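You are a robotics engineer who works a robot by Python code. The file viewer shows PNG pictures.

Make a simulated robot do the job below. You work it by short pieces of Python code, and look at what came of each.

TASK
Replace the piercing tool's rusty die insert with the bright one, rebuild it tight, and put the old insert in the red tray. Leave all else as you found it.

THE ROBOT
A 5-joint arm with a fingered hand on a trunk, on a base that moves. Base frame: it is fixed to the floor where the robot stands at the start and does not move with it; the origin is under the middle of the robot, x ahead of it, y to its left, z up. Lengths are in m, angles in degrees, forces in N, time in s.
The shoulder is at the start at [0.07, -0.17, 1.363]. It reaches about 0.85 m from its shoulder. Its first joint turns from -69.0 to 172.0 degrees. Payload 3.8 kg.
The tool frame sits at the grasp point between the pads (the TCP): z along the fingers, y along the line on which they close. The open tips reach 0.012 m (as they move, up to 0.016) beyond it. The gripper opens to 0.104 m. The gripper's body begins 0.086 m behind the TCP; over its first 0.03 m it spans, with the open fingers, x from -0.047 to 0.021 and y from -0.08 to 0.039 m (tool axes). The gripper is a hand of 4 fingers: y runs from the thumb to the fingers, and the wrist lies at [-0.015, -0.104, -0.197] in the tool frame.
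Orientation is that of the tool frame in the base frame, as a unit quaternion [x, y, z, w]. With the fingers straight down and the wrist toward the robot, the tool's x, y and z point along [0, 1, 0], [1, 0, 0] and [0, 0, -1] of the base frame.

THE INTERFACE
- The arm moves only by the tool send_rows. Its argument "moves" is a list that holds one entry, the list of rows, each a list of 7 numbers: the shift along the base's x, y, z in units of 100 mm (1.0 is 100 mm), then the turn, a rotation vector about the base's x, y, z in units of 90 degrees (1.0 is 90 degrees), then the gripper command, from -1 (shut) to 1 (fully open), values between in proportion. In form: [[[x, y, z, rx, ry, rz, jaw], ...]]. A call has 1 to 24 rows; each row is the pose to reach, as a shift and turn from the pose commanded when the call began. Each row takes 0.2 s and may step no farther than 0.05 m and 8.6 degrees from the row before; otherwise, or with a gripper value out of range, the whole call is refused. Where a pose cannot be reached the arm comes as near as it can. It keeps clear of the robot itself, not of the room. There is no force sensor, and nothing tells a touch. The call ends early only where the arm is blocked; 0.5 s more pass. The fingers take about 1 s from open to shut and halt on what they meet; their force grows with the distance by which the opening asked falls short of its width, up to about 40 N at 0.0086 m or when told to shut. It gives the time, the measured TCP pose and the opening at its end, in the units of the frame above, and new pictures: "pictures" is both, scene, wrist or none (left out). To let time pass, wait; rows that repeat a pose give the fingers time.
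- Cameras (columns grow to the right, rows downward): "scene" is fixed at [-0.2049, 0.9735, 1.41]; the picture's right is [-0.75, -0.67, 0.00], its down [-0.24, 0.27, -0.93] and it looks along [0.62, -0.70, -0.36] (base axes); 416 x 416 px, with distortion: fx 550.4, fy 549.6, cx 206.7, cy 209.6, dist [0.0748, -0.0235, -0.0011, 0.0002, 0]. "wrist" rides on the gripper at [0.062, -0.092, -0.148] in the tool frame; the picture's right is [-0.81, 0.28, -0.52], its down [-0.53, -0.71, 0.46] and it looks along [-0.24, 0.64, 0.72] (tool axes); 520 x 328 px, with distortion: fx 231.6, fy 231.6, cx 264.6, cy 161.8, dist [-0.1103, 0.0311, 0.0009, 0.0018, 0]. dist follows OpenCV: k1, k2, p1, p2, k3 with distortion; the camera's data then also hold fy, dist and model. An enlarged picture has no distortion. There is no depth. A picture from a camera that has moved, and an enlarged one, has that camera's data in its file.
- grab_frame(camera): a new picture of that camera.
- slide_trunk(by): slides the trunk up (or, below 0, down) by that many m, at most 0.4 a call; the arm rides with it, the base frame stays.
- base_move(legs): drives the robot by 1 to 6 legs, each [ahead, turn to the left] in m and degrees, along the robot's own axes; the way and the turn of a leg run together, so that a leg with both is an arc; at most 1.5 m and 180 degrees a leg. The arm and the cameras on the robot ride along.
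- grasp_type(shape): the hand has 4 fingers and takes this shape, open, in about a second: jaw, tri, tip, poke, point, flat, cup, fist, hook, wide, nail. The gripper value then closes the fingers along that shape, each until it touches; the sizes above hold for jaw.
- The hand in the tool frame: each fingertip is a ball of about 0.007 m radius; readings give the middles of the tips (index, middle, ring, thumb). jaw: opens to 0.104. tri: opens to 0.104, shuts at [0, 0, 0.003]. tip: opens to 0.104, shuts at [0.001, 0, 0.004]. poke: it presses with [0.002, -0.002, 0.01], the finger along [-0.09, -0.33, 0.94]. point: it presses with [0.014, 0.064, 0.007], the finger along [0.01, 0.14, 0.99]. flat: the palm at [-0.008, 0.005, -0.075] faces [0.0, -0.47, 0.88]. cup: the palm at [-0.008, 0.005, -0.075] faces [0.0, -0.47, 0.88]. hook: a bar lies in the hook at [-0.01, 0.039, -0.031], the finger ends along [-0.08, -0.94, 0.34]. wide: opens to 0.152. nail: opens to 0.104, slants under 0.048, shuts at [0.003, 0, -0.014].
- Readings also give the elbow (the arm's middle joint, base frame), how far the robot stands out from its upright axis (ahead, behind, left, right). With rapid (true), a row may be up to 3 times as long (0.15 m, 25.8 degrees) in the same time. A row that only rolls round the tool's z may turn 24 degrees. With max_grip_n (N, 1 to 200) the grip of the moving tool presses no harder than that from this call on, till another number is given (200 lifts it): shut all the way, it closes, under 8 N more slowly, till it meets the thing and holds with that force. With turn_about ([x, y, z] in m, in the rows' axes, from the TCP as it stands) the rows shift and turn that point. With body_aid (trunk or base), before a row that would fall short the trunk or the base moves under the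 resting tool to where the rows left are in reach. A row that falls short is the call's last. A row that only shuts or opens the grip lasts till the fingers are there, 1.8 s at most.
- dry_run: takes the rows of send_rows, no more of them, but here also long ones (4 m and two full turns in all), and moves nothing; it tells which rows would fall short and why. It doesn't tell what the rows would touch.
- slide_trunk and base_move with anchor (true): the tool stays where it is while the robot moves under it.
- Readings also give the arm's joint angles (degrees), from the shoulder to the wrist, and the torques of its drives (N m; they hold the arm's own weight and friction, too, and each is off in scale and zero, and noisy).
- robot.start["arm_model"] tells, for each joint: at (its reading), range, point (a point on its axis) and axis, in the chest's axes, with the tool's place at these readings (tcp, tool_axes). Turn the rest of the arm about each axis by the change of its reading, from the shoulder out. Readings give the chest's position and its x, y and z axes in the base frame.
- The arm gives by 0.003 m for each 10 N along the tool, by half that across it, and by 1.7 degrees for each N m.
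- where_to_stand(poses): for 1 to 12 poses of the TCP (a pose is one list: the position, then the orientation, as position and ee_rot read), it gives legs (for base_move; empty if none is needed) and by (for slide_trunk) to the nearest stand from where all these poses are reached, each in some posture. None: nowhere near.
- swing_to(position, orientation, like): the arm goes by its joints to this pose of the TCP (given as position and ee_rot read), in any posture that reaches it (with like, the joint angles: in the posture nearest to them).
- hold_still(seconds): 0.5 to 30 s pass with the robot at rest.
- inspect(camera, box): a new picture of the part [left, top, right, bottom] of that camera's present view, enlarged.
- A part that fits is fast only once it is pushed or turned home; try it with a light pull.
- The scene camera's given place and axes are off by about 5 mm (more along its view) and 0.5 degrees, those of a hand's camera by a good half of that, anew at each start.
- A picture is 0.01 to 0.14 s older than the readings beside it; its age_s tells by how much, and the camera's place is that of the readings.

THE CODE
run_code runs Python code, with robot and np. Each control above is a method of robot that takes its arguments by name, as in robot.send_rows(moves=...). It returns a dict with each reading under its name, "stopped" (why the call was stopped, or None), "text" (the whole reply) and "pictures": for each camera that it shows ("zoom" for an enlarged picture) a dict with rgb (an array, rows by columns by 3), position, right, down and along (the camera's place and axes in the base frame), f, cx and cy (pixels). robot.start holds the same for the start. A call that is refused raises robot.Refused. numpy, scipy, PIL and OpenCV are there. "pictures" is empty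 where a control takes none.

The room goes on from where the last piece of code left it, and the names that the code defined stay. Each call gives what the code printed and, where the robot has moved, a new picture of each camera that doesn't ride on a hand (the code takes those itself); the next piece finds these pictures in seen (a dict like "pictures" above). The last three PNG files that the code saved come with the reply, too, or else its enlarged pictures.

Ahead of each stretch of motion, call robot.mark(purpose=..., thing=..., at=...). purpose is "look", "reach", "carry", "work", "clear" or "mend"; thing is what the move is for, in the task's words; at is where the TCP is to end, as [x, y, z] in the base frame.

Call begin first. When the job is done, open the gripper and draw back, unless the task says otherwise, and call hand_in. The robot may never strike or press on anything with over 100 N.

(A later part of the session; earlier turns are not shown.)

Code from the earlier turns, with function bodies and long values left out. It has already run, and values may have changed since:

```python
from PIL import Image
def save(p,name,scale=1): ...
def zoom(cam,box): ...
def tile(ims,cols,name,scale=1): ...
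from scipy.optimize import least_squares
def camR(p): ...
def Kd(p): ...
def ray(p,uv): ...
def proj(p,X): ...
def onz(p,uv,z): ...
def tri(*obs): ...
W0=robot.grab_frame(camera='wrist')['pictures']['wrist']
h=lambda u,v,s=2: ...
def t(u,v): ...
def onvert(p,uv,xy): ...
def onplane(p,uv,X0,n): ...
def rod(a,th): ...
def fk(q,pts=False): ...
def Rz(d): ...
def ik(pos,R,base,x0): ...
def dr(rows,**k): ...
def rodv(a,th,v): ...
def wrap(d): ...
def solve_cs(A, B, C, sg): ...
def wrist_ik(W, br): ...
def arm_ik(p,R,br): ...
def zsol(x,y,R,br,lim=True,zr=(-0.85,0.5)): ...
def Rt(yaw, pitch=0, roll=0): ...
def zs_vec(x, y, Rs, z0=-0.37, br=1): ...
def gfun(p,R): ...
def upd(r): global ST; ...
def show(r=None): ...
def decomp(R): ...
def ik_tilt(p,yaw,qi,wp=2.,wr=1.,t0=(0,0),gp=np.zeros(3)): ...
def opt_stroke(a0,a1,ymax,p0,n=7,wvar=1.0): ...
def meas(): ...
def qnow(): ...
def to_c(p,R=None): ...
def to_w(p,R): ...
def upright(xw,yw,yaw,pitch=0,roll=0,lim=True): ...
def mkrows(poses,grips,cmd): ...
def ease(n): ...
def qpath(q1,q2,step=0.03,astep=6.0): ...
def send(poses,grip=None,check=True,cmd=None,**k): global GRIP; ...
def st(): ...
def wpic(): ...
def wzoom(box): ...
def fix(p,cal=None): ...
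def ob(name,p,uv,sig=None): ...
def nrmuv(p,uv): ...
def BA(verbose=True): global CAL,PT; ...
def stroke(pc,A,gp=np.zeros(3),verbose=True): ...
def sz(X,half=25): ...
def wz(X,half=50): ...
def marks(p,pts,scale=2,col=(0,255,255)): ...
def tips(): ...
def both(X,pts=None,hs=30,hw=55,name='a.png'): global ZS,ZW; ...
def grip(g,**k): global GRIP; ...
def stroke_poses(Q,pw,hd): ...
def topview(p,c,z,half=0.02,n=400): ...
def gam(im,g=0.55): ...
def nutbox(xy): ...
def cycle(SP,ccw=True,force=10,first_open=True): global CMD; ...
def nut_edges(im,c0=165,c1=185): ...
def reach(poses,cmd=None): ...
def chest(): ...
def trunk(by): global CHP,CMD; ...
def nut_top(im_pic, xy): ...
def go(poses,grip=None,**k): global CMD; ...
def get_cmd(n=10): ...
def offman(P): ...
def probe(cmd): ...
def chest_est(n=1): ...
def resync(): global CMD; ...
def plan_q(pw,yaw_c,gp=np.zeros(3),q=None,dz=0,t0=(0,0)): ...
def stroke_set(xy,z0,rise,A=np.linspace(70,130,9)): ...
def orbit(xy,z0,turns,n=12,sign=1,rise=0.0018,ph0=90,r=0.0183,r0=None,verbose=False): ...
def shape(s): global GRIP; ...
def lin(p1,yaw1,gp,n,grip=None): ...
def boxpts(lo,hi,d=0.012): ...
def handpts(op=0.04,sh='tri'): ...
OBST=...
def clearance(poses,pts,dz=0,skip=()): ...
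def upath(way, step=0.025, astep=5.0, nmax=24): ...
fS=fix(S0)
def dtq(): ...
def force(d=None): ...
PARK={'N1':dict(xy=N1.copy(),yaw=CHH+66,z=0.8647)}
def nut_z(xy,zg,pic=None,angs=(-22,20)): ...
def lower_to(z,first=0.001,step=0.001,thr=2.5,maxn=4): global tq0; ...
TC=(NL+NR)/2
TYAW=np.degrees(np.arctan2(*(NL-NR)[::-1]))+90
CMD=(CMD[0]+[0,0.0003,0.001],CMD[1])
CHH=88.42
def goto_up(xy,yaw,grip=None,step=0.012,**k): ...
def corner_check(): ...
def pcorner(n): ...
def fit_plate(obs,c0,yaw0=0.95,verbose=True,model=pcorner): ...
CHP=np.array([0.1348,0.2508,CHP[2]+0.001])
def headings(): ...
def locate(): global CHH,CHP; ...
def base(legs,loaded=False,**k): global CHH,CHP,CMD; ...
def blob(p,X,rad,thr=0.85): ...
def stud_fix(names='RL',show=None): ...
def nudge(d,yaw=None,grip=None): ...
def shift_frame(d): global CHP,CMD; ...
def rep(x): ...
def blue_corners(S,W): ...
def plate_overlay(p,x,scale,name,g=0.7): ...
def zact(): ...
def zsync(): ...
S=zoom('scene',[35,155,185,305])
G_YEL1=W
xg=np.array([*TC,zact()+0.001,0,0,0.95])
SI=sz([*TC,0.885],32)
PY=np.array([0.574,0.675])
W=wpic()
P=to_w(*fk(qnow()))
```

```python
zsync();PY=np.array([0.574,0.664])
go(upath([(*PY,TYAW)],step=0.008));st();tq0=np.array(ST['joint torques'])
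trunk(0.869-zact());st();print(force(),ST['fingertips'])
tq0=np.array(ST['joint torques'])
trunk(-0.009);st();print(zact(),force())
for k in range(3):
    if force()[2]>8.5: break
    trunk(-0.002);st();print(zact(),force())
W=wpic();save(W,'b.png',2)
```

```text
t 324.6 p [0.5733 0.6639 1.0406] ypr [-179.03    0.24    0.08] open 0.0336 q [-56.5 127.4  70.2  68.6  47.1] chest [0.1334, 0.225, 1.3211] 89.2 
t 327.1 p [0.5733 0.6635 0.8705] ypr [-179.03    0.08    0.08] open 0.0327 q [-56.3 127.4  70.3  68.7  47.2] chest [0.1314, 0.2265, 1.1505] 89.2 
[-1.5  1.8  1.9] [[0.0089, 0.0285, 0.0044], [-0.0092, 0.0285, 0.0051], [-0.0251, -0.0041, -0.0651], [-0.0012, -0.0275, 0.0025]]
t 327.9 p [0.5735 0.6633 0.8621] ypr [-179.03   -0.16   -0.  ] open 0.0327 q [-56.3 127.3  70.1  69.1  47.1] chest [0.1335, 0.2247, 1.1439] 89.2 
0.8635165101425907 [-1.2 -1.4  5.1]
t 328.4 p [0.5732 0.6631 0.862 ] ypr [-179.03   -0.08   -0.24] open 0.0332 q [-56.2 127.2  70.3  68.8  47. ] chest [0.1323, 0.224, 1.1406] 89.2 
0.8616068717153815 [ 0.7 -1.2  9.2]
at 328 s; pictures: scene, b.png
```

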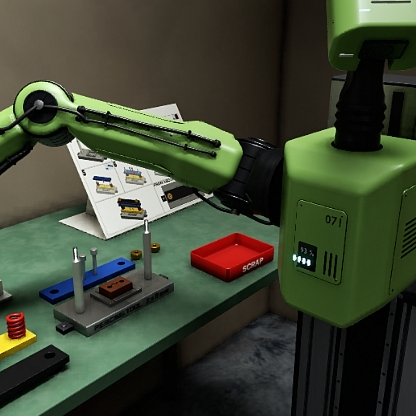

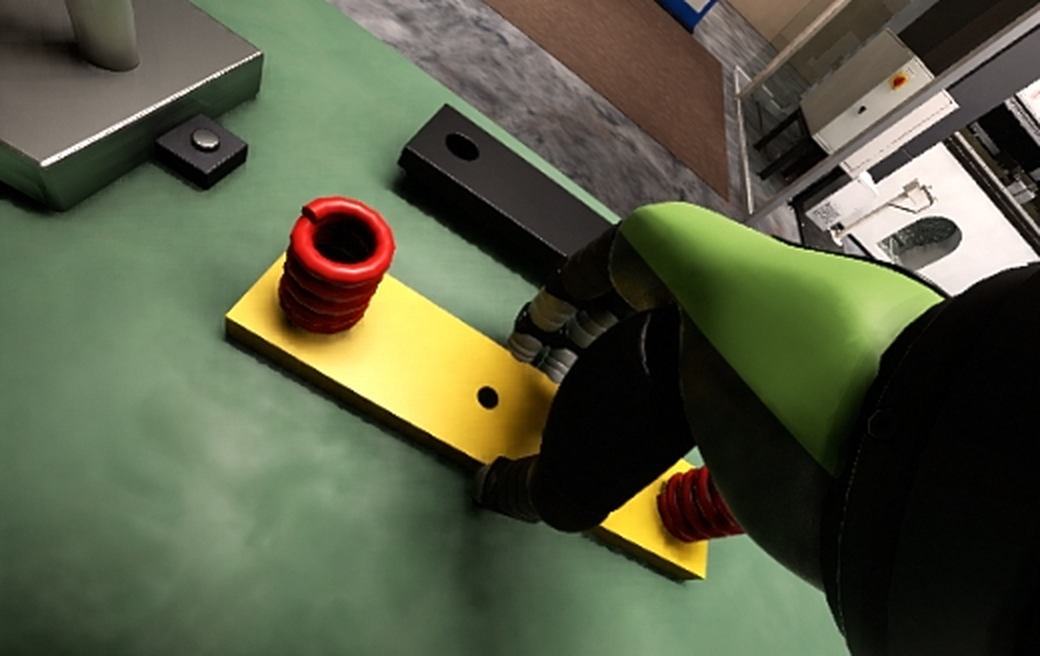

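```python
robot.mark(purpose='clear',thing='yellow stripper plate',at=[*PY,1.04])
grip(0.25);st();PARK['yellow']=dict(img=wpic(),meas=meas());save(PARK['yellow']['img'],'a.png',2)
trunk(0.185);st();zsync();resync()
def drive(p,legs):
    x,y,hd=p;out=[]
    for a,tn in legs:
        for k in range(10):
            hm=np.radians(hd+tn/20);x+=a/10*np.cos(hm);y+=a/10*np.sin(hm);hd+=tn/10;out.append((x,y,hd))
    return np.array(out)
def two_arcs(goal,sign):
    p=(CHP[0],CHP[1],CHH)
    def f(v):
        e=drive(p,[(v[0],v[1]),(v[0],goal[2]-p[2]-v[1])])[-1];return (e[:2]-goal[:2])*100
    s=least_squares(f,[sign*0.1,0]);return [[float(s.x[0]),float(s.x[1])],[float(s.x[0]),float(goal[2]-p[2]-s.x[1])]]
# tray from an earlier wrist picture
fw_=fix(G_YEL1)
for uv in [(222,197),(78,304),(28,66)]: print('tray rim',onz(fw_,h(*uv),0.88))
for uv in [(191,252),(228,268),(274,246),(237,233)]: print('tray rim scene',onz(fS,uv,0.88))
S5=np.array([*(TC-Rz(70)[:2,:2]@[0.44,-0.385]),70]);print(S5)
legs=two_arcs(S5,-1);print(legs)
for y_ in (100,105,111,116): print(y_,zsol(0.44,-0.385,Rt(y_),1,zr=(-0.56,-0.05),lim=False))
pc,Rc=to_c(*CMD)
poses=[(np.array([x,y,CHP[2]])+Rz(hd)@pc,Rz(hd)@Rc) for x,y,hd in drive((CHP[0],CHP[1],CHH),legs)]
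del OBST['yellow'];OBST['yelpark']=([0.548,0.557,0.85],[0.6,0.771,0.905])
print(clearance(poses,handpts(0.07)),np.round(poses[-1][0],3))
```

```text
t 329.9 p [0.5712 0.6641 0.8619] ypr [-179.03   -0.08   -0.24] open 0.0726 q [-56.  127.4  70.2  69.1  47.3] chest [0.1321, 0.2234, 1.1386] 89.2 
t 332.7 p [0.5739 0.6627 1.0422] ypr [-179.19    0.24   -0.08] open 0.0638 q [-56.4 127.4  70.2  68.7  47.1] chest [0.1313, 0.2252, 1.3251] 89.2 
resync: dp [-0.0005 -0.0019 -0.0059] drot [ 0.08 -0.22  0.03] off [ 0.0007 -0.0003] chest est-CHP [ 0.0004  0.0005 -0.0014] [-0.0019  0.0016  0.0014]
tray rim [0.4321 0.1714 0.88  ]
tray rim [0.5485 0.169  0.88  ]
tray rim [0.4279 0.02   0.88  ]
tray rim scene [0.5568 0.1624 0.88  ]
tray rim scene [0.4456 0.1674 0.88  ]
tray rim scene [0.4373 0.0117 0.88  ]
tray rim scene [0.5469 0.01   0.88  ]
[ 0.0348  0.1035 70.    ]
[[-0.08133034032234956, -67.34573005467388], [-0.08133034032234956, 48.1422324554766]]
100 [(-0.29030529356172946, array([-56.1964, 131.8551,  78.6753,  64.0711,  43.4999]))]
105 [(-0.2924631941263821, array([-58.0027, 133.676 ,  76.9487,  66.5656,  39.5374]))]
111 [(-0.2987737801344281, array([-60.6235, 135.8843,  74.8385,  69.0045,  34.5529]))]
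116 [(-0.3072344617919604, array([-63.1858, 137.7482,  73.0152,  70.5715,  30.2481]))]
((0.0349, 'postR', 17), np.float64(0.1824)) [0.595 0.373 1.044]
at 333 s; pictures: scene, a.png
```

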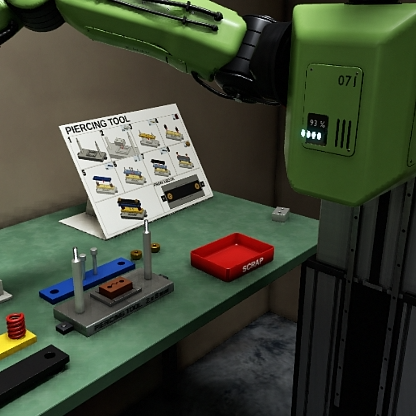

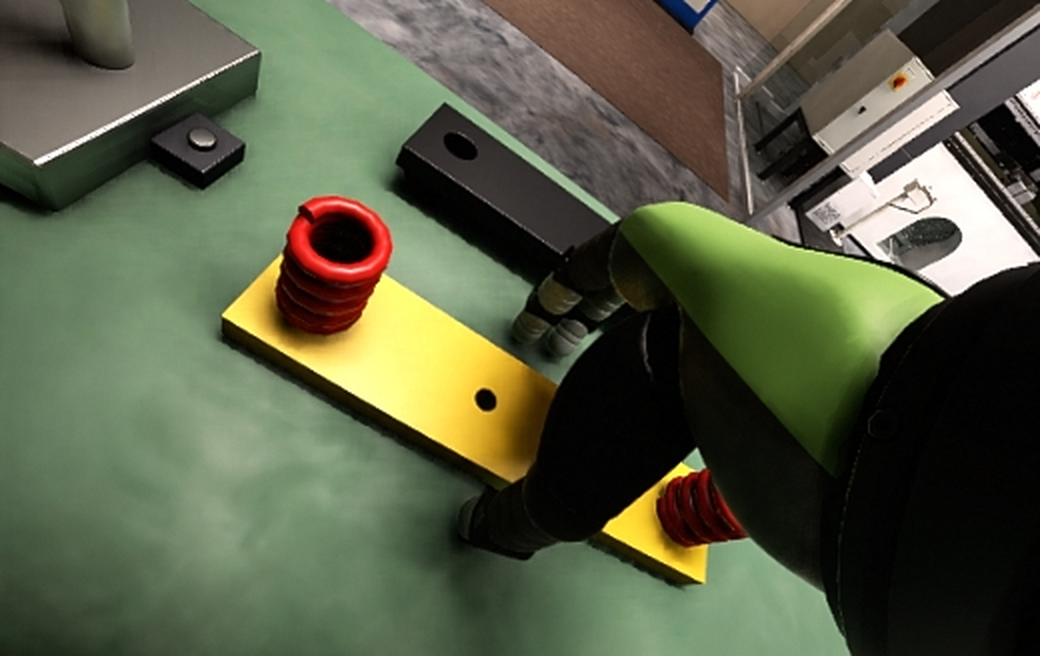

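```python
legs=[[-0.15,-19.0]]
e=drive((CHP[0],CHP[1],CHH),legs);print(e[-1]);pcI=Rz(e[-1][2]).T@np.r_[TC-e[-1][:2],0];print(pcI,zsol(pcI[0],pcI[1],Rt(TYAW-e[-1][2]),1,zr=(-0.56,-0.05)))
poses=[(np.array([x,y,CHP[2]])+Rz(hd)@pc,Rz(hd)@Rc) for x,y,hd in e];print(clearance(poses,handpts(0.07)),np.round(poses[-1][0],3))
robot.mark(purpose='reach',thing='rusty die insert',at=[*TC,0.892])
base(legs);st()
IC=np.array([0.5462,0.3860])
path=upath([(*IC,TYAW)],step=0.025);print([np.round(a[0],3) for a in path],clearance(path,handpts(0.06)),reach(path))
```

```text
[ 0.1065  0.0766 70.2035]
[ 0.4396 -0.31    0.    ] [(-0.2434277022029189, array([-48.5753, 140.7122,  90.2143,  62.5483,  44.0976]))]
((0.0358, 'postL', 4), np.float64(0.1824)) [0.666 0.348 1.044]
headings [70.04 69.93 69.9 ] est [0.1057 0.0797 1.3231] chest [0.105  0.0824 1.3243] CHP [0.1057 0.0805 1.3237]
resync: dp [0.0004 0.0012 0.0007] drot [ 0.05 -0.15 -0.04] off [ 0.0007 -0.0007] chest est-CHP [ 0.0001 -0.0008 -0.0006] [-0.0007  0.0019  0.0006]
t 334.3 p [0.6662 0.35   1.0438] ypr [161.77   0.41   0.02] open 0.0634 q [-56.3 127.5  70.2  68.6  47.2] chest [0.105, 0.0824, 1.3243] 69.98 
[array([0.651, 0.355, 1.043]), array([0.628, 0.362, 1.039]), array([0.601, 0.37 , 1.041]), array([0.576, 0.377, 1.05 ]), array([0.557, 0.383, 1.064]), array([0.546, 0.386, 1.076])] ((0.0488, 'postR', 1), np.float64(0.1781)) every row is in reach
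at 334 s; pictures: scene
```

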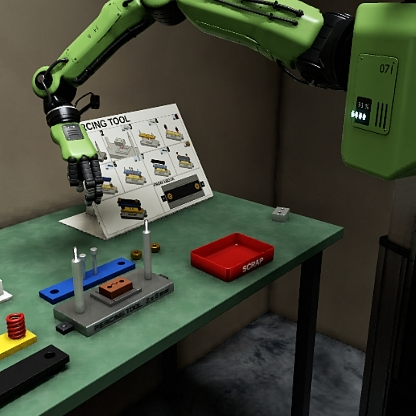

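```python
go(path,grip=np.linspace(0.25,0.05,len(path)).tolist());st();zsync()
trunk(0.965-zact());st();o=stud_fix('R')
z_=wz([*IC,0.895],45);Image.fromarray(marks(z_,[[*IC,0.8948],[0.5464,0.4009,0.8948],[0.5464,0.371,0.8948]])).save('a.png')
OLD_W=z_
```

```text
t 336.1 p [0.5437 0.3838 1.0759] ypr [-179.19    0.08    0.24] open 0.0542 q [-48.8 141.1  91.1  61.6  44. ] chest [0.1054, 0.0783, 1.3246] 69.98 
t 337.9 p [0.5433 0.3829 0.9655] ypr [-179.19    0.08    0.24] open 0.0543 q [-48.8 141.   91.1  61.7  44. ] chest [0.1054, 0.078, 1.2148] 69.98 
stud R dia 0.006 true hand - read hand [ 0.0007 -0.0002] -> TCP [0.544  0.3827] cmd [0.5462 0.386 ]
at 338 s; pictures: scene, a.png
```

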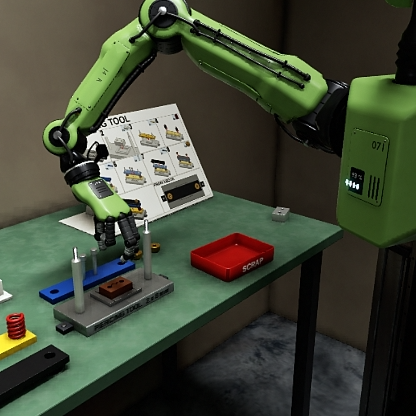

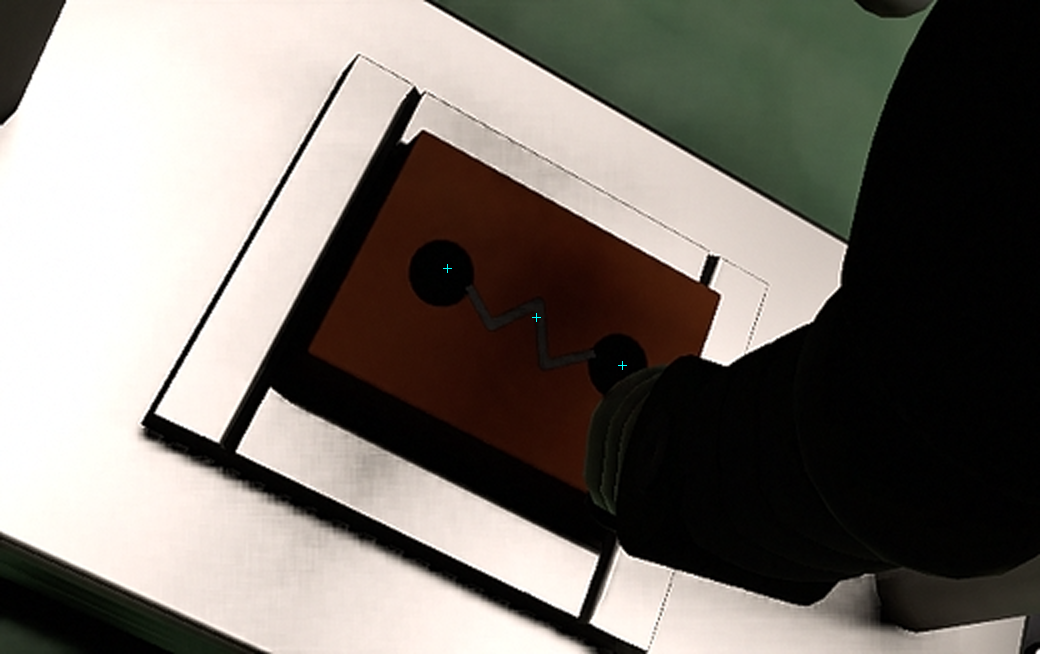

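```python
shift_frame([-0.0022,-0.003]);zsync();IC=TC.copy()
goto_up(IC,TYAW);st();zsync()
trunk(0.8931-zact());st();print(zact(),tips()[:,2])
robot.mark(purpose='carry',thing='rusty die insert to the red tray',at=[0.49,0.09,0.875])
grip(-1,max_grip_n=20);st();print(ST['fingertips']);tq0=np.array(ST['joint torques'])
OLD_G=wz([*IC,0.895],60);OLD_Gm=meas();Image.fromarray(marks(OLD_G,tips())).save('a.png')
trunk(0.012);st();print(force(),ST['fingertips'])
Image.fromarray(gam(marks(sz([*TC,0.885],32),tips(),2.5),0.6)).save('b.png')
```

```text
t 339.3 p [0.5465 0.3853 0.9709] ypr [-179.19   -0.08    0.24] open 0.0543 q [-48.5 141.   90.2  62.8  44.2] chest [0.1058, 0.0783, 1.2148] 69.98 
t 340.8 p [0.5456 0.3854 0.8944] ypr [-179.19   -0.      0.16] open 0.0543 q [-48.3 141.1  90.2  63.   44.3] chest [0.1033, 0.0783, 1.1335] 69.98 
0.893819256022598 [0.89   0.8903 0.9496 0.8912]
t 342.4 p [0.5472 0.3846 0.8921] ypr [-179.19   -0.08    0.24] open 0.0285 q [-48.3 141.   90.1  63.1  44.3] chest [0.1034, 0.0783, 1.1335] 69.98 
[[0.0086, 0.0218, 0.0043], [-0.0087, 0.0218, 0.004], [-0.0256, -0.0063, -0.061], [0.0001, -0.0225, 0.0031]]
t 343.4 p [0.548  0.3856 0.9033] ypr [-179.19   -0.16    0.16] open 0.0279 q [-48.5 140.9  90.1  62.9  44.1] chest [0.1056, 0.0801, 1.1457] 69.98 
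[ 2.4 -0.6 -5.3] [[0.0086, 0.0218, 0.0043], [-0.0087, 0.0218, 0.004], [-0.0257, -0.0052, -0.0656], [0.0001, -0.0225, 0.0031]]
at 343 s; pictures: scene, a.png, b.png
```

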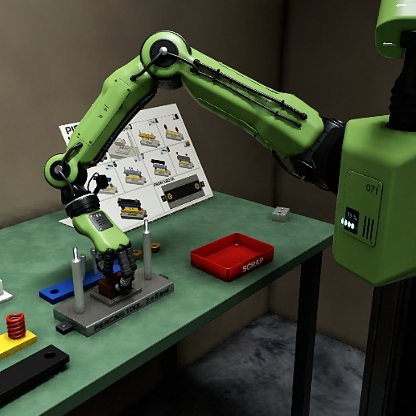

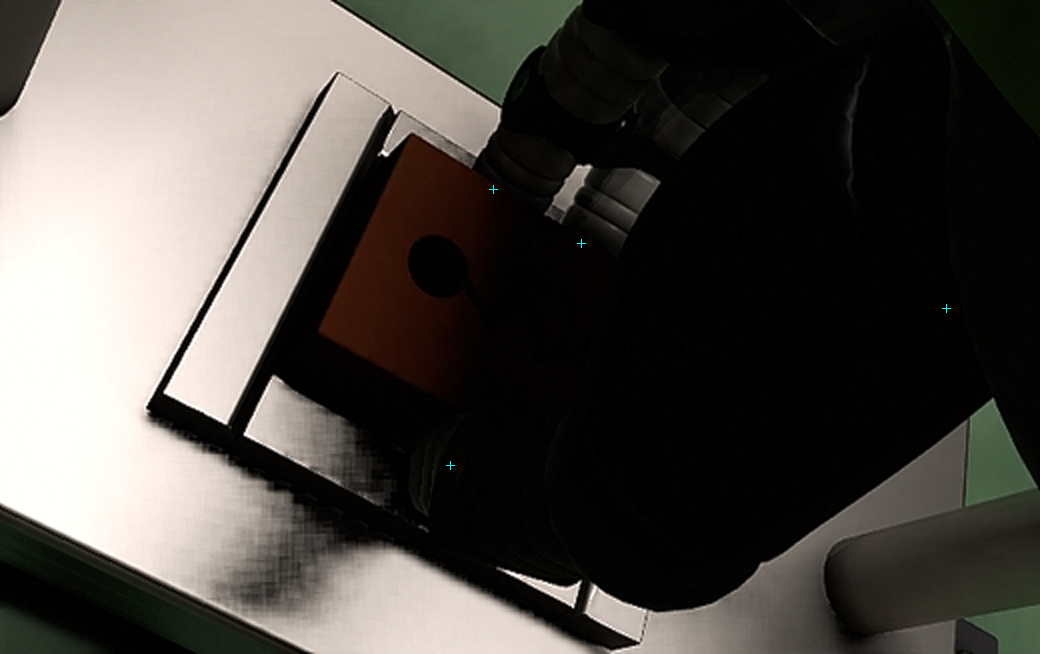

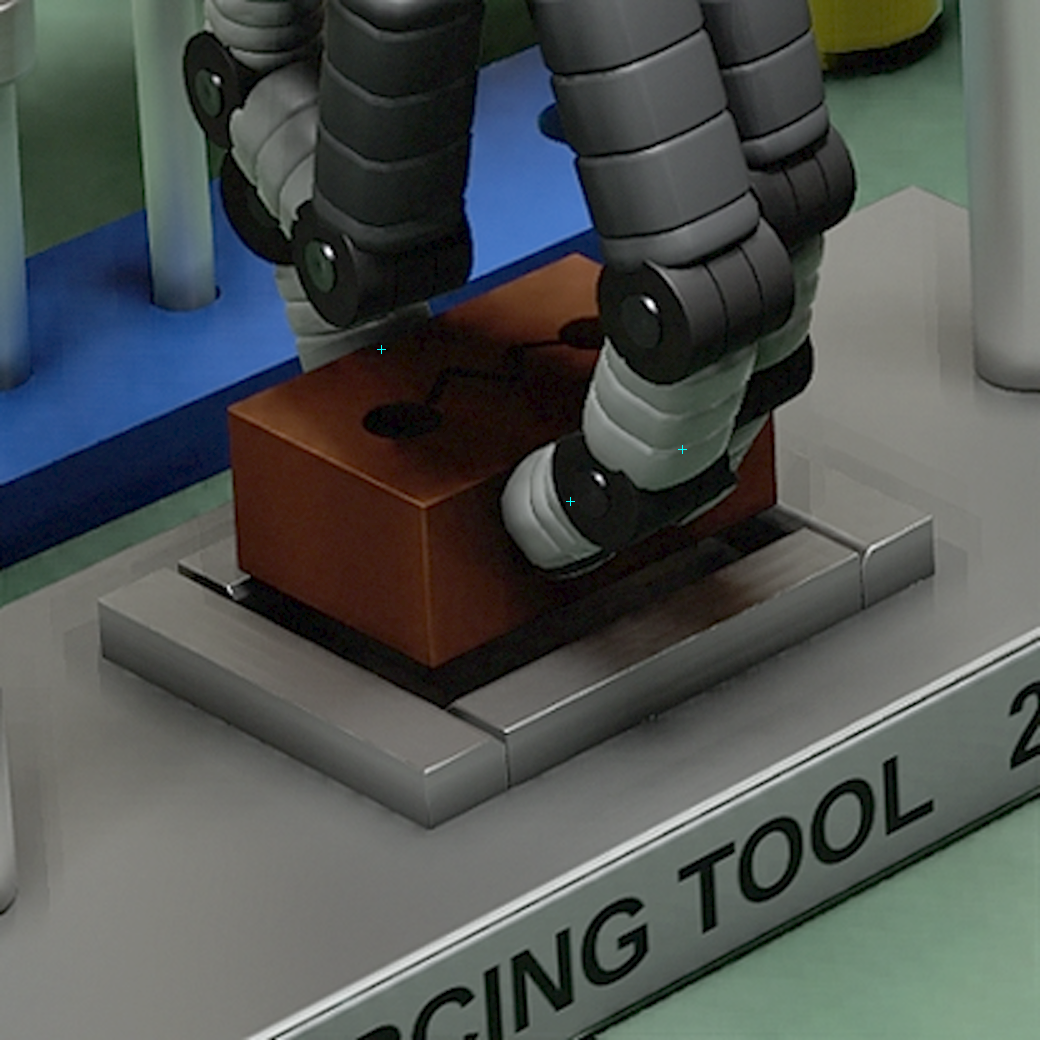

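```python
trunk(0.145);st()
POCKET=sz([*TC,0.878],32);Image.fromarray(gam(marks(POCKET,None,2.5),0.7)).save('b.png')
base([[-0.195,0]],loaded=True);st();zsync()
TR=np.array([0.491,0.092])
print(to_c([*TR,0]))
INSP=boxpts([-0.027,-0.018,-0.002],[0.027,0.018,0.021])
path=upath([(*TR,CHH+78)],step=0.03,astep=6)
if path: print([np.round(a[0],3) for a in path],clearance(path,np.r_[handpts(0.036),INSP]),reach(path))
```

```text
t 345.6 p [0.5466 0.3853 1.0482] ypr [-179.19   -0.24    0.08] open 0.0279 q [-48.4 140.9  90.2  63.   44.2] chest [0.1053, 0.0793, 1.2906] 69.98 
!! time: 351.6
position: [0.4837, 0.2145, 1.049]
ee_rot: [0.712, -0.702, 0.001, 0.001]
opening: 0.0281
shape: tri
fingertips: [[0.0086, 0.0218, 0.0043], [-0.0087, 0.0218, 0.004], [-0.0246, -0.0035, -0.064], [0.0001, -0.0225, 0.0031]]
joint angles: [-48.4, 141.0, 0.0, 90.1, 0.0, 63.0, 44.2]
joint torques: [19.27, 6.92, 0.02, -4.31, -0.03, 0.94, 0.12]
elbow: [0.5, 0.0461, 1.4467]
trunk travel left (down, up): [-0.743, 0.197]
robot x, y, heading: [0.036, -0.092, 69.6]
stands out: [0.549, 0.272, 0.309, 0.464]
chest position: [0.0412, -0.0927, 1.2912]
chest axes: [[0.3447, 0.9387, -0.0003], [-0.9387, 0.3447, 0.0004], [0.0005, 0.0001, 1.0]]
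stopped in leg 1: the robot was blocked (the scanner: something stands in the base's way); the commanded pose is now the measured one
headings [69.79 69.84 69.6 ] est [ 0.0413 -0.0913  1.2899] chest [ 0.0412 -0.0927  1.2912] CHP [ 0.0414 -0.0918  1.2921]
t 351.6 p [0.4837 0.2145 1.049 ] ypr [-179.19   -0.      0.16] open 0.0281 q [-48.4 141.   90.1  63.   44.2] chest [0.0412, -0.0927, 1.2912] 69.77 stopped in leg 1: the robot was blocked (the scanner: something stands in the base's way); the commanded pose is now the measured one
[ 0.3279 -0.3583 -1.2906]
[array([0.486, 0.209, 1.031]), array([0.487, 0.199, 1.007]), array([0.487, 0.185, 0.978]), array([0.488, 0.167, 0.949]), array([0.489, 0.146, 0.922]), array([0.49 , 0.125, 0.899]), array([0.49 , 0.106, 0.88 ]), array([0.491, 0.092, 0.868])] ((0.0, 'tray', 5), np.float64(-0.0027)) every row is in reach
at 352 s; pictures: scene, b.png
```

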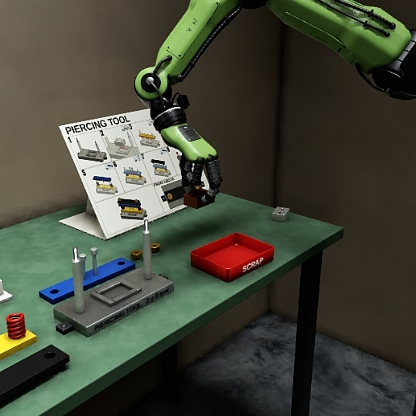

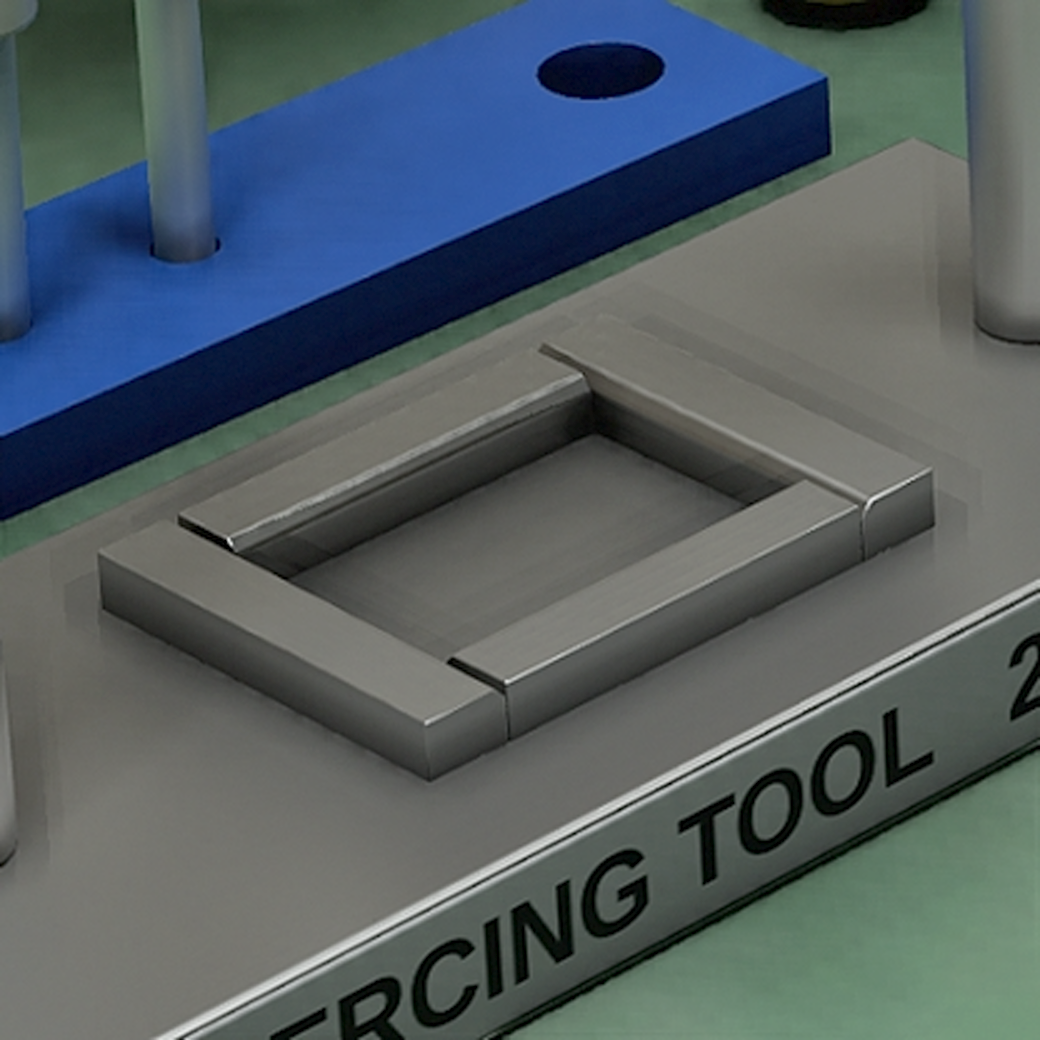

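```python
resync()
del OBST['tray']
for k,b_ in enumerate([([0.425,0.005],[0.44,0.175]),([0.543,0.005],[0.558,0.175]),([0.425,0.005],[0.558,0.02]),([0.425,0.16],[0.558,0.175])]): OBST['tray%d'%k]=([*b_[0],0.85],[*b_[1],0.882])
trunk(0.03)
TR=np.array([0.491,0.095])
path=upath([(*TR,CHH+78)],step=0.03,astep=6)
pts=np.r_[handpts(0.036),INSP];cl=clearance(path,pts);print([np.round(a[0],3) for a in path],cl,reach(path),clearance(path[-1:],np.r_[handpts(0.046),INSP],0.874-path[-1][0][2]))
if cl[0][0]>0.008 and cl[1]>0.012:
    go(path);st();zsync()
    W=wpic();save(W,'a.png',2)
    Image.fromarray(gam(marks(zoom('scene',[175,185,290,300]),tips(),2.5),0.8)).save('b.png')
```

```text
resync: dp [-0.0024 -0.0003  0.0005] drot [-0.15 -0.    0.05] off [ 0.0003 -0.0003] chest est-CHP [-0.0001  0.0004 -0.0006] [-0.0002 -0.0009  0.0006]
[array([0.484, 0.208, 1.062]), array([0.485, 0.199, 1.037]), array([0.486, 0.185, 1.009]), array([0.487, 0.168, 0.981]), array([0.488, 0.147, 0.954]), array([0.489, 0.127, 0.93 ]), array([0.49 , 0.108, 0.912]), array([0.491, 0.095, 0.901])] ((0.0119, 'tray0', 7), np.float64(0.0295)) every row is in reach ((0.005, 'tray0', 0), np.float64(0.003))
t 354.7 p [0.4908 0.0931 0.9003] ypr [147.74  -0.3   -0.17] open 0.0278 q [-63.  112.7 100.3  29.6  43.6] chest [0.0417, -0.0931, 1.3218] 69.77
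at 355 s; pictures: scene, a.png, b.png
```

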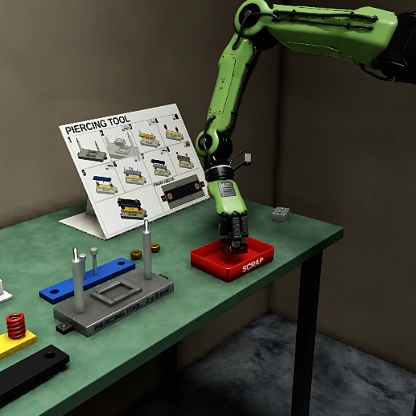

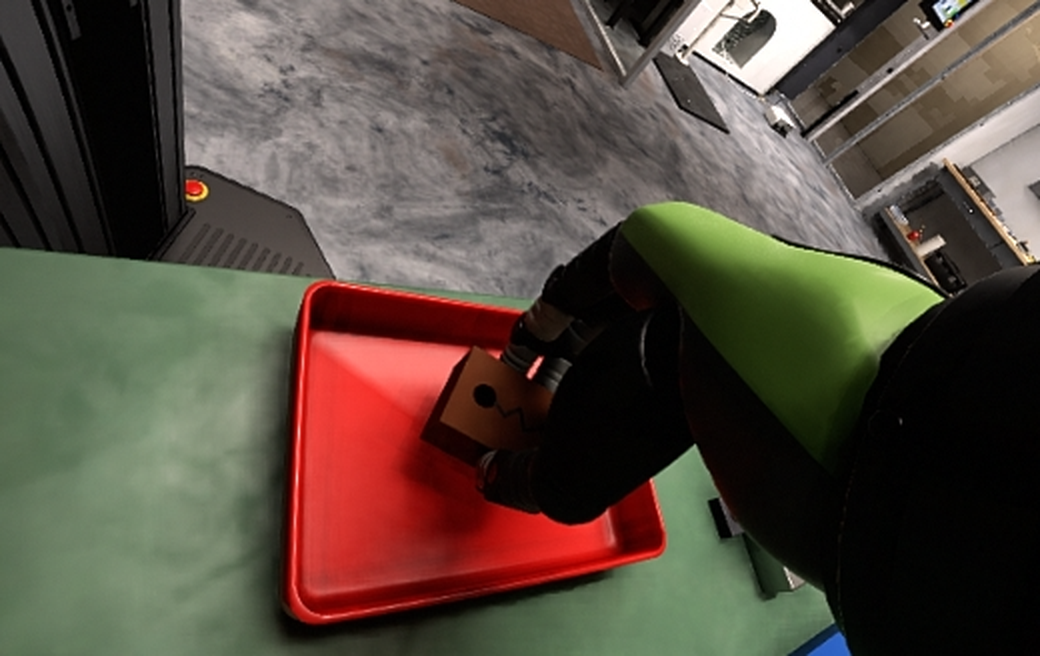

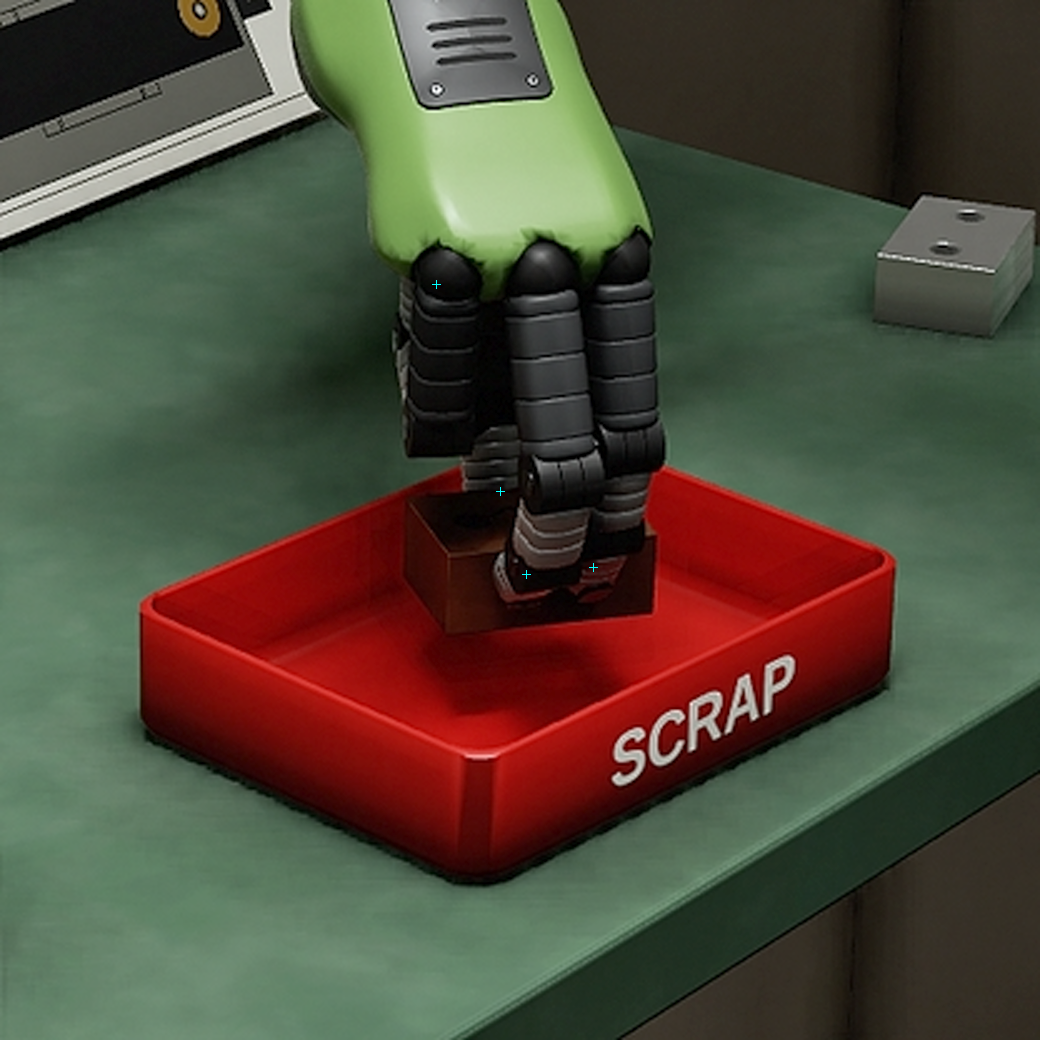

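```python
tq0=np.array(ST['joint torques'])
trunk(0.8735-zact());st();print(zact(),force())
for k in range(3):
    if force()[2]>3.0: break
    trunk(-0.002);st();print(zact(),force())
robot.mark(purpose='clear',thing='rusty die insert in the red tray',at=[*TR,0.96])
grip(-0.1);st()
trunk(0.07);st();zsync()
Image.fromarray(gam(marks(zoom('scene',[175,185,290,300]),None,2.5),0.8)).save('b.png')
NI=np.mean([PT['ins%d'%k] for k in range(4)],0);d=(PT['ins2']+PT['ins3']-PT['ins0']-PT['ins1']);NYAW=np.degrees(np.arctan2(d[1],d[0]))+90;print(NI,NYAW)
for fwd in (0.0,0.04,0.08,0.12):
  for th in (20,27,34):
    P=CHP[:2]+Rz(CHH)[:2,0]*fwd;pc=Rz(th).T@np.r_[NI[:2]-P,0];o=zsol(pc[0],pc[1],Rt(NYAW-th),1,zr=(-0.56,-0.05))
    print(fwd,th,P.round(3),pc[:2].round(3),round(NYAW-th,1),[(round(z,3),q.round()) for z,q in o],'leg',np.linalg.norm(P-[0.435,-0.18]).round(3))
print(onz(fix(W0),h(365,345),0),onz(fix(W0),h(540,430),0),onz(fix(W0),h(525,650),0),onz(fix(W0),h(300,650),0),onz(fix(W0),h(60,640),0.25))
fw_=fix(W)
for uv in [(190,166),(297,210),(333,278)]: print('base top',to_c(onz(fw_,h(*uv),0.25))[:2],to_c(onz(fw_,h(*uv),0.18))[:2])
```

```text
t 355.7 p [0.4901 0.0962 0.8741] ypr [147.9   -0.26  -0.01] open 0.0279 q [-62.9 113.  100.2  29.8  43.8] chest [0.04, -0.0924, 1.2944] 69.77 
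0.8745623047817768 [-0.7  2.3  1.8]
t 356.1 p [0.4887 0.0953 0.8745] ypr [147.9   -0.26  -0.01] open 0.0279 q [-62.9 113.  100.2  29.8  43.9] chest [0.0407, -0.0929, 1.2938] 69.77 
0.874470221619118 [ 0.9 -2.5 12.3]
t 358.1 p [0.491  0.0943 0.8707] ypr [147.9   -0.36  -0.07] open 0.0462 q [-63.  112.9 100.   30.   43.7] chest [0.0412, -0.0924, 1.2903] 69.77 
t 359.5 p [0.4897 0.092  0.9403] ypr [147.9   -0.26  -0.01] open 0.0462 q [-63.1 112.8 100.2  29.8  43.6] chest [0.0423, -0.0914, 1.3626] 69.77 
[ 0.5687 -0.2095  0.869 ] 20.76239943776605
0.0 20 [ 0.041 -0.092] [ 0.455 -0.291] 0.8 [(-0.331, array([-53., 136., 126., -35., 135.]))] leg 0.403
0.0 27 [ 0.041 -0.092] [ 0.416 -0.344] -6.2 [(-0.371, array([-55., 119., 124., -39., 124.]))] leg 0.403
0.0 34 [ 0.041 -0.092] [ 0.371 -0.392] -13.2 [(-0.41, array([-55., 100., 121., -39., 111.]))] leg 0.403
0.04 20 [ 0.055 -0.054] [ 0.429 -0.322] 0.8 [(-0.353, array([-53., 123., 125., -35., 122.]))] leg 0.4
0.04 27 [ 0.055 -0.054] [ 0.387 -0.371] -6.2 [(-0.396, array([-54., 105., 122., -36., 110.]))] leg 0.4
0.04 34 [ 0.055 -0.054] [ 0.339 -0.416] -13.2 [] leg 0.4
0.08 20 [ 0.069 -0.017] [ 0.403 -0.352] 0.8 [(-0.38, array([-53., 110., 123., -32., 109.]))] leg 0.401
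0.08 27 [ 0.069 -0.017] [ 0.358 -0.399] -6.2 [] leg 0.401
0.08 34 [ 0.069 -0.017] [ 0.306 -0.439] -13.2 [] leg 0.401
0.12 20 [0.083 0.021] [ 0.378 -0.383] 0.8 [(-0.411, array([-53.,  98., 118., -28.,  98.]))] leg 0.405
0.12 27 [0.083 0.021] [ 0.328 -0.426] -6.2 [] leg 0.405
0.12 34 [0.083 0.021] [ 0.274 -0.463] -13.2 [] leg 0.405
[ 1.0576 -0.2512  0.    ] [ 1.1113 -0.8363  0.    ] [ 0.5348 -0.975   0.    ] [ 0.3712 -0.469   0.    ] [ 0.2922 -0.1329  0.25  ]
base top [-0.1104  0.2348] [-0.1423  0.2936]
base top [0.0993 0.2435] [0.0859 0.3031]
base top [0.2205 0.1216] [0.2177 0.1704]
at 360 s; pictures: scene, b.png
```

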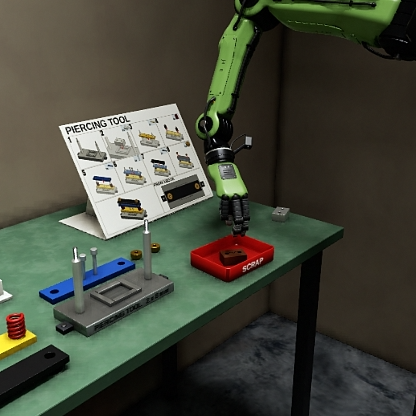

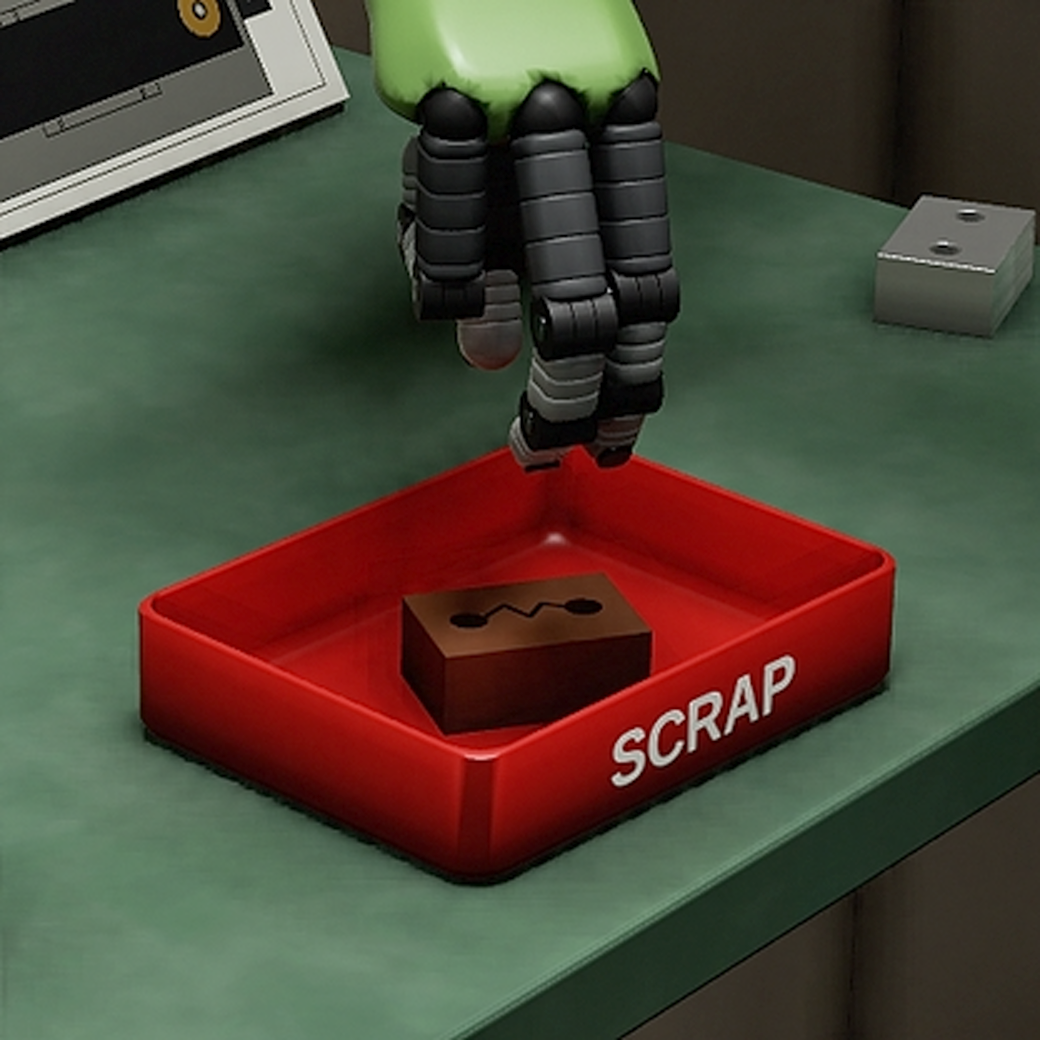

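```python
robot.mark(purpose='reach',thing='bright die insert',at=[NI[0],NI[1],0.87])
base([[0.04,0],[0.01,-50]]);st()
print(to_c(NI),NYAW-CHH)
mid=to_w(np.array([0.40,-0.335,0]),np.eye(3))[0]
path=upath([(mid[0],mid[1],CHH+45),(NI[0],NI[1],NYAW)],step=0.03,astep=6.5)
if path: print([np.round(a[0],3) for a in path],clearance(path,handpts(0.06)),reach(path))
```

```text
headings [18.01 18.08 17.8 ] est [ 0.0639 -0.048   1.3609] chest [ 0.0613 -0.0495  1.3625] CHP [ 0.0633 -0.0485  1.3618]
resync: dp [-0.0015 -0.0001 -0.0004] drot [0.13 0.04 0.06] off [ 0.0003 -0.    ] chest est-CHP [ 0.0006  0.0004 -0.0009] [-0.002  -0.001   0.0007]
t 362.9 p [ 0.4874 -0.2857  0.9403] ypr [96.07 -0.23  0.1 ] open 0.0462 q [-63.1 112.9 100.2  29.7  43.7] chest [0.0613, -0.0495, 1.3625] 17.99 
[ 0.4309 -0.3093 -0.4927] 2.7698837643919028
[array([ 0.496, -0.28 ,  0.947]), array([ 0.507, -0.273,  0.956]), array([ 0.52 , -0.264,  0.966]), array([ 0.533, -0.255,  0.975]), array([ 0.544, -0.247,  0.984]), array([ 0.552, -0.239,  0.991]), array([ 0.557, -0.232,  0.997]), array([ 0.561, -0.226,  1.003]), array([ 0.564, -0.221,  1.009]), array([ 0.566, -0.216,  1.013]), array([ 0.568, -0.212,  1.016]), array([ 0.569, -0.209,  1.017])] ((0.2102, 'card0', 7), np.float64(0.0864)) every row is in reach
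at 363 s; pictures: scene
```

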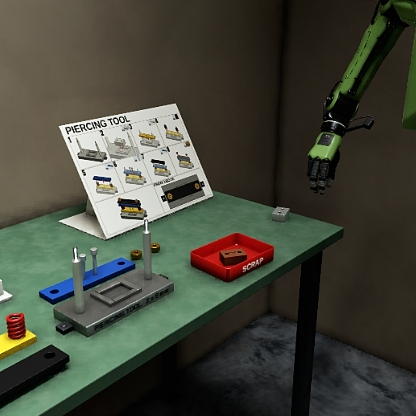

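```python
go(path,grip=np.linspace(-0.1,0.12,len(path)).tolist());st();zsync()
trunk(0.935-zact());st()
NW=wz([NI[0],NI[1],0.868],45);
C4=[PT['ins%d'%k]*[1,1,0]+[0,0,0.8715] for k in range(6)]
Image.fromarray(marks(NW,C4)).save('a.png')
NSZ=sz([NI[0],NI[1],0.885],25);Image.fromarray(gam(marks(NSZ,np.r_[C4,tips()],2),0.7)).save('b.png')
```

```text
t 365.7 p [ 0.5687 -0.208   1.0167] ypr [20.68  0.07  0.09] open 0.0579 q [-51.9 125.  126.3 -34.3 123. ] chest [0.0609, -0.0496, 1.3625] 17.99 
t 367.2 p [ 0.5681 -0.2081  0.9352] ypr [20.94  0.06  0.09] open 0.0579 q [-51.9 125.  126.3 -34.2 122.9] chest [0.0612, -0.0481, 1.2798] 17.99
at 367 s; pictures: scene, a.png, b.png
```

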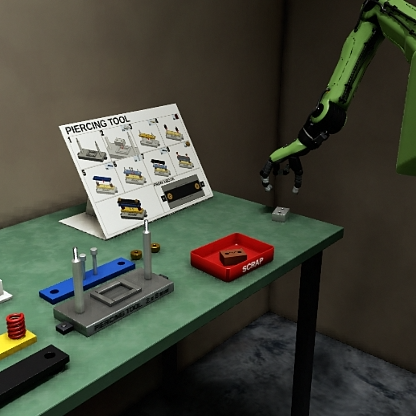

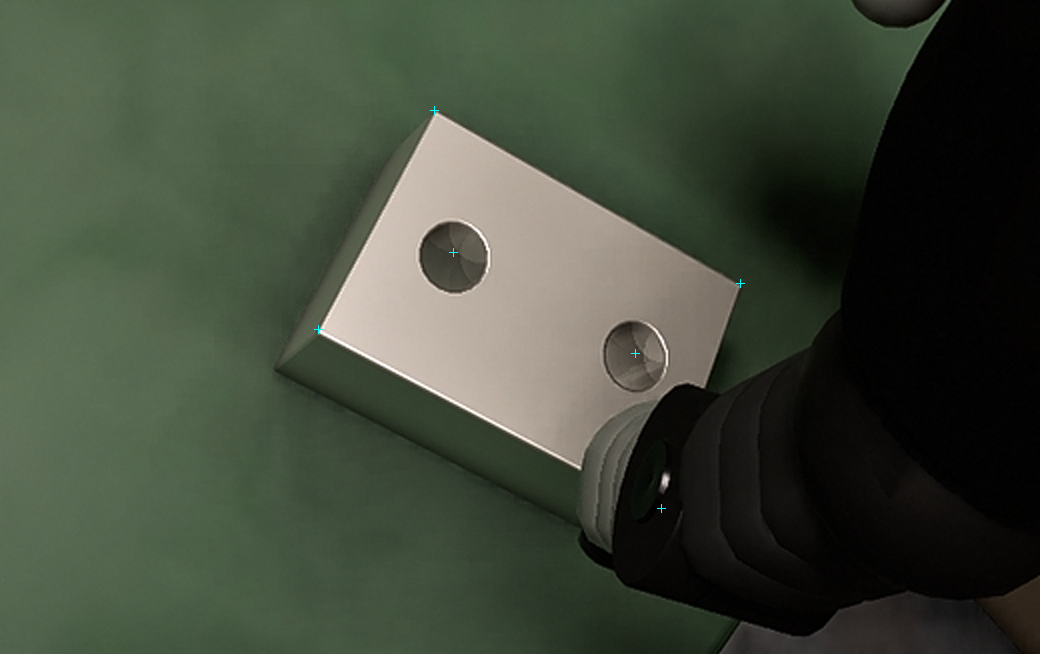

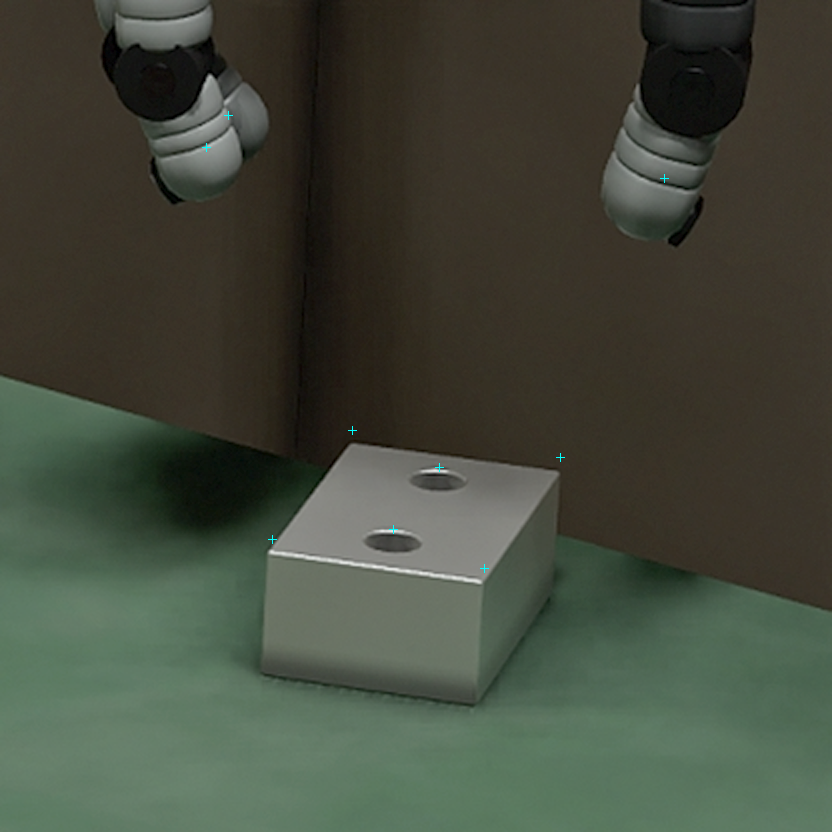

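```python
nudge([0.0003,-0.0014]);zsync()
trunk(0.870-zact());st();print(zact())
robot.mark(purpose='carry',thing='bright die insert into the pocket',at=[*TC,0.893])
grip(-1,max_grip_n=20);st();print(ST['fingertips']);tq0=np.array(ST['joint torques'])
NEW_Gm=meas()
trunk(0.10);st();print(force(),ST['fingertips'])
NEW_G=wz(meas()[0],60);Image.fromarray(marks(NEW_G,tips())).save('a.png')
```

```text
t 369.5 p [ 0.5692 -0.2111  0.8704] ypr [21.03  0.16  0.03] open 0.0579 q [-51.9 124.3 125.9 -33.8 122.1] chest [0.0626, -0.0494, 1.2163] 17.99 
0.8702224047925546
t 371.9 p [ 0.5691 -0.2121  0.8702] ypr [20.94  0.16  0.03] open 0.0277 q [-51.9 124.  125.9 -33.8 121.9] chest [0.0628, -0.0498, 1.2163] 17.99 
[[0.0082, 0.021, 0.0039], [-0.0078, 0.021, 0.0031], [-0.0242, -0.0056, -0.0639], [0.0, -0.0237, 0.0034]]
t 373.6 p [ 0.569  -0.2114  0.9707] ypr [21.03 -0.09  0.06] open 0.0278 q [-51.8 124.  125.9 -33.9 121.9] chest [0.0626, -0.0489, 1.3172] 17.99 
[ 0.5 -0.2 -4. ] [[0.0082, 0.021, 0.0039], [-0.0096, 0.021, 0.0043], [-0.024, -0.0046, -0.0655], [0.0, -0.0237, 0.0034]]
at 374 s; pictures: scene, a.png
```

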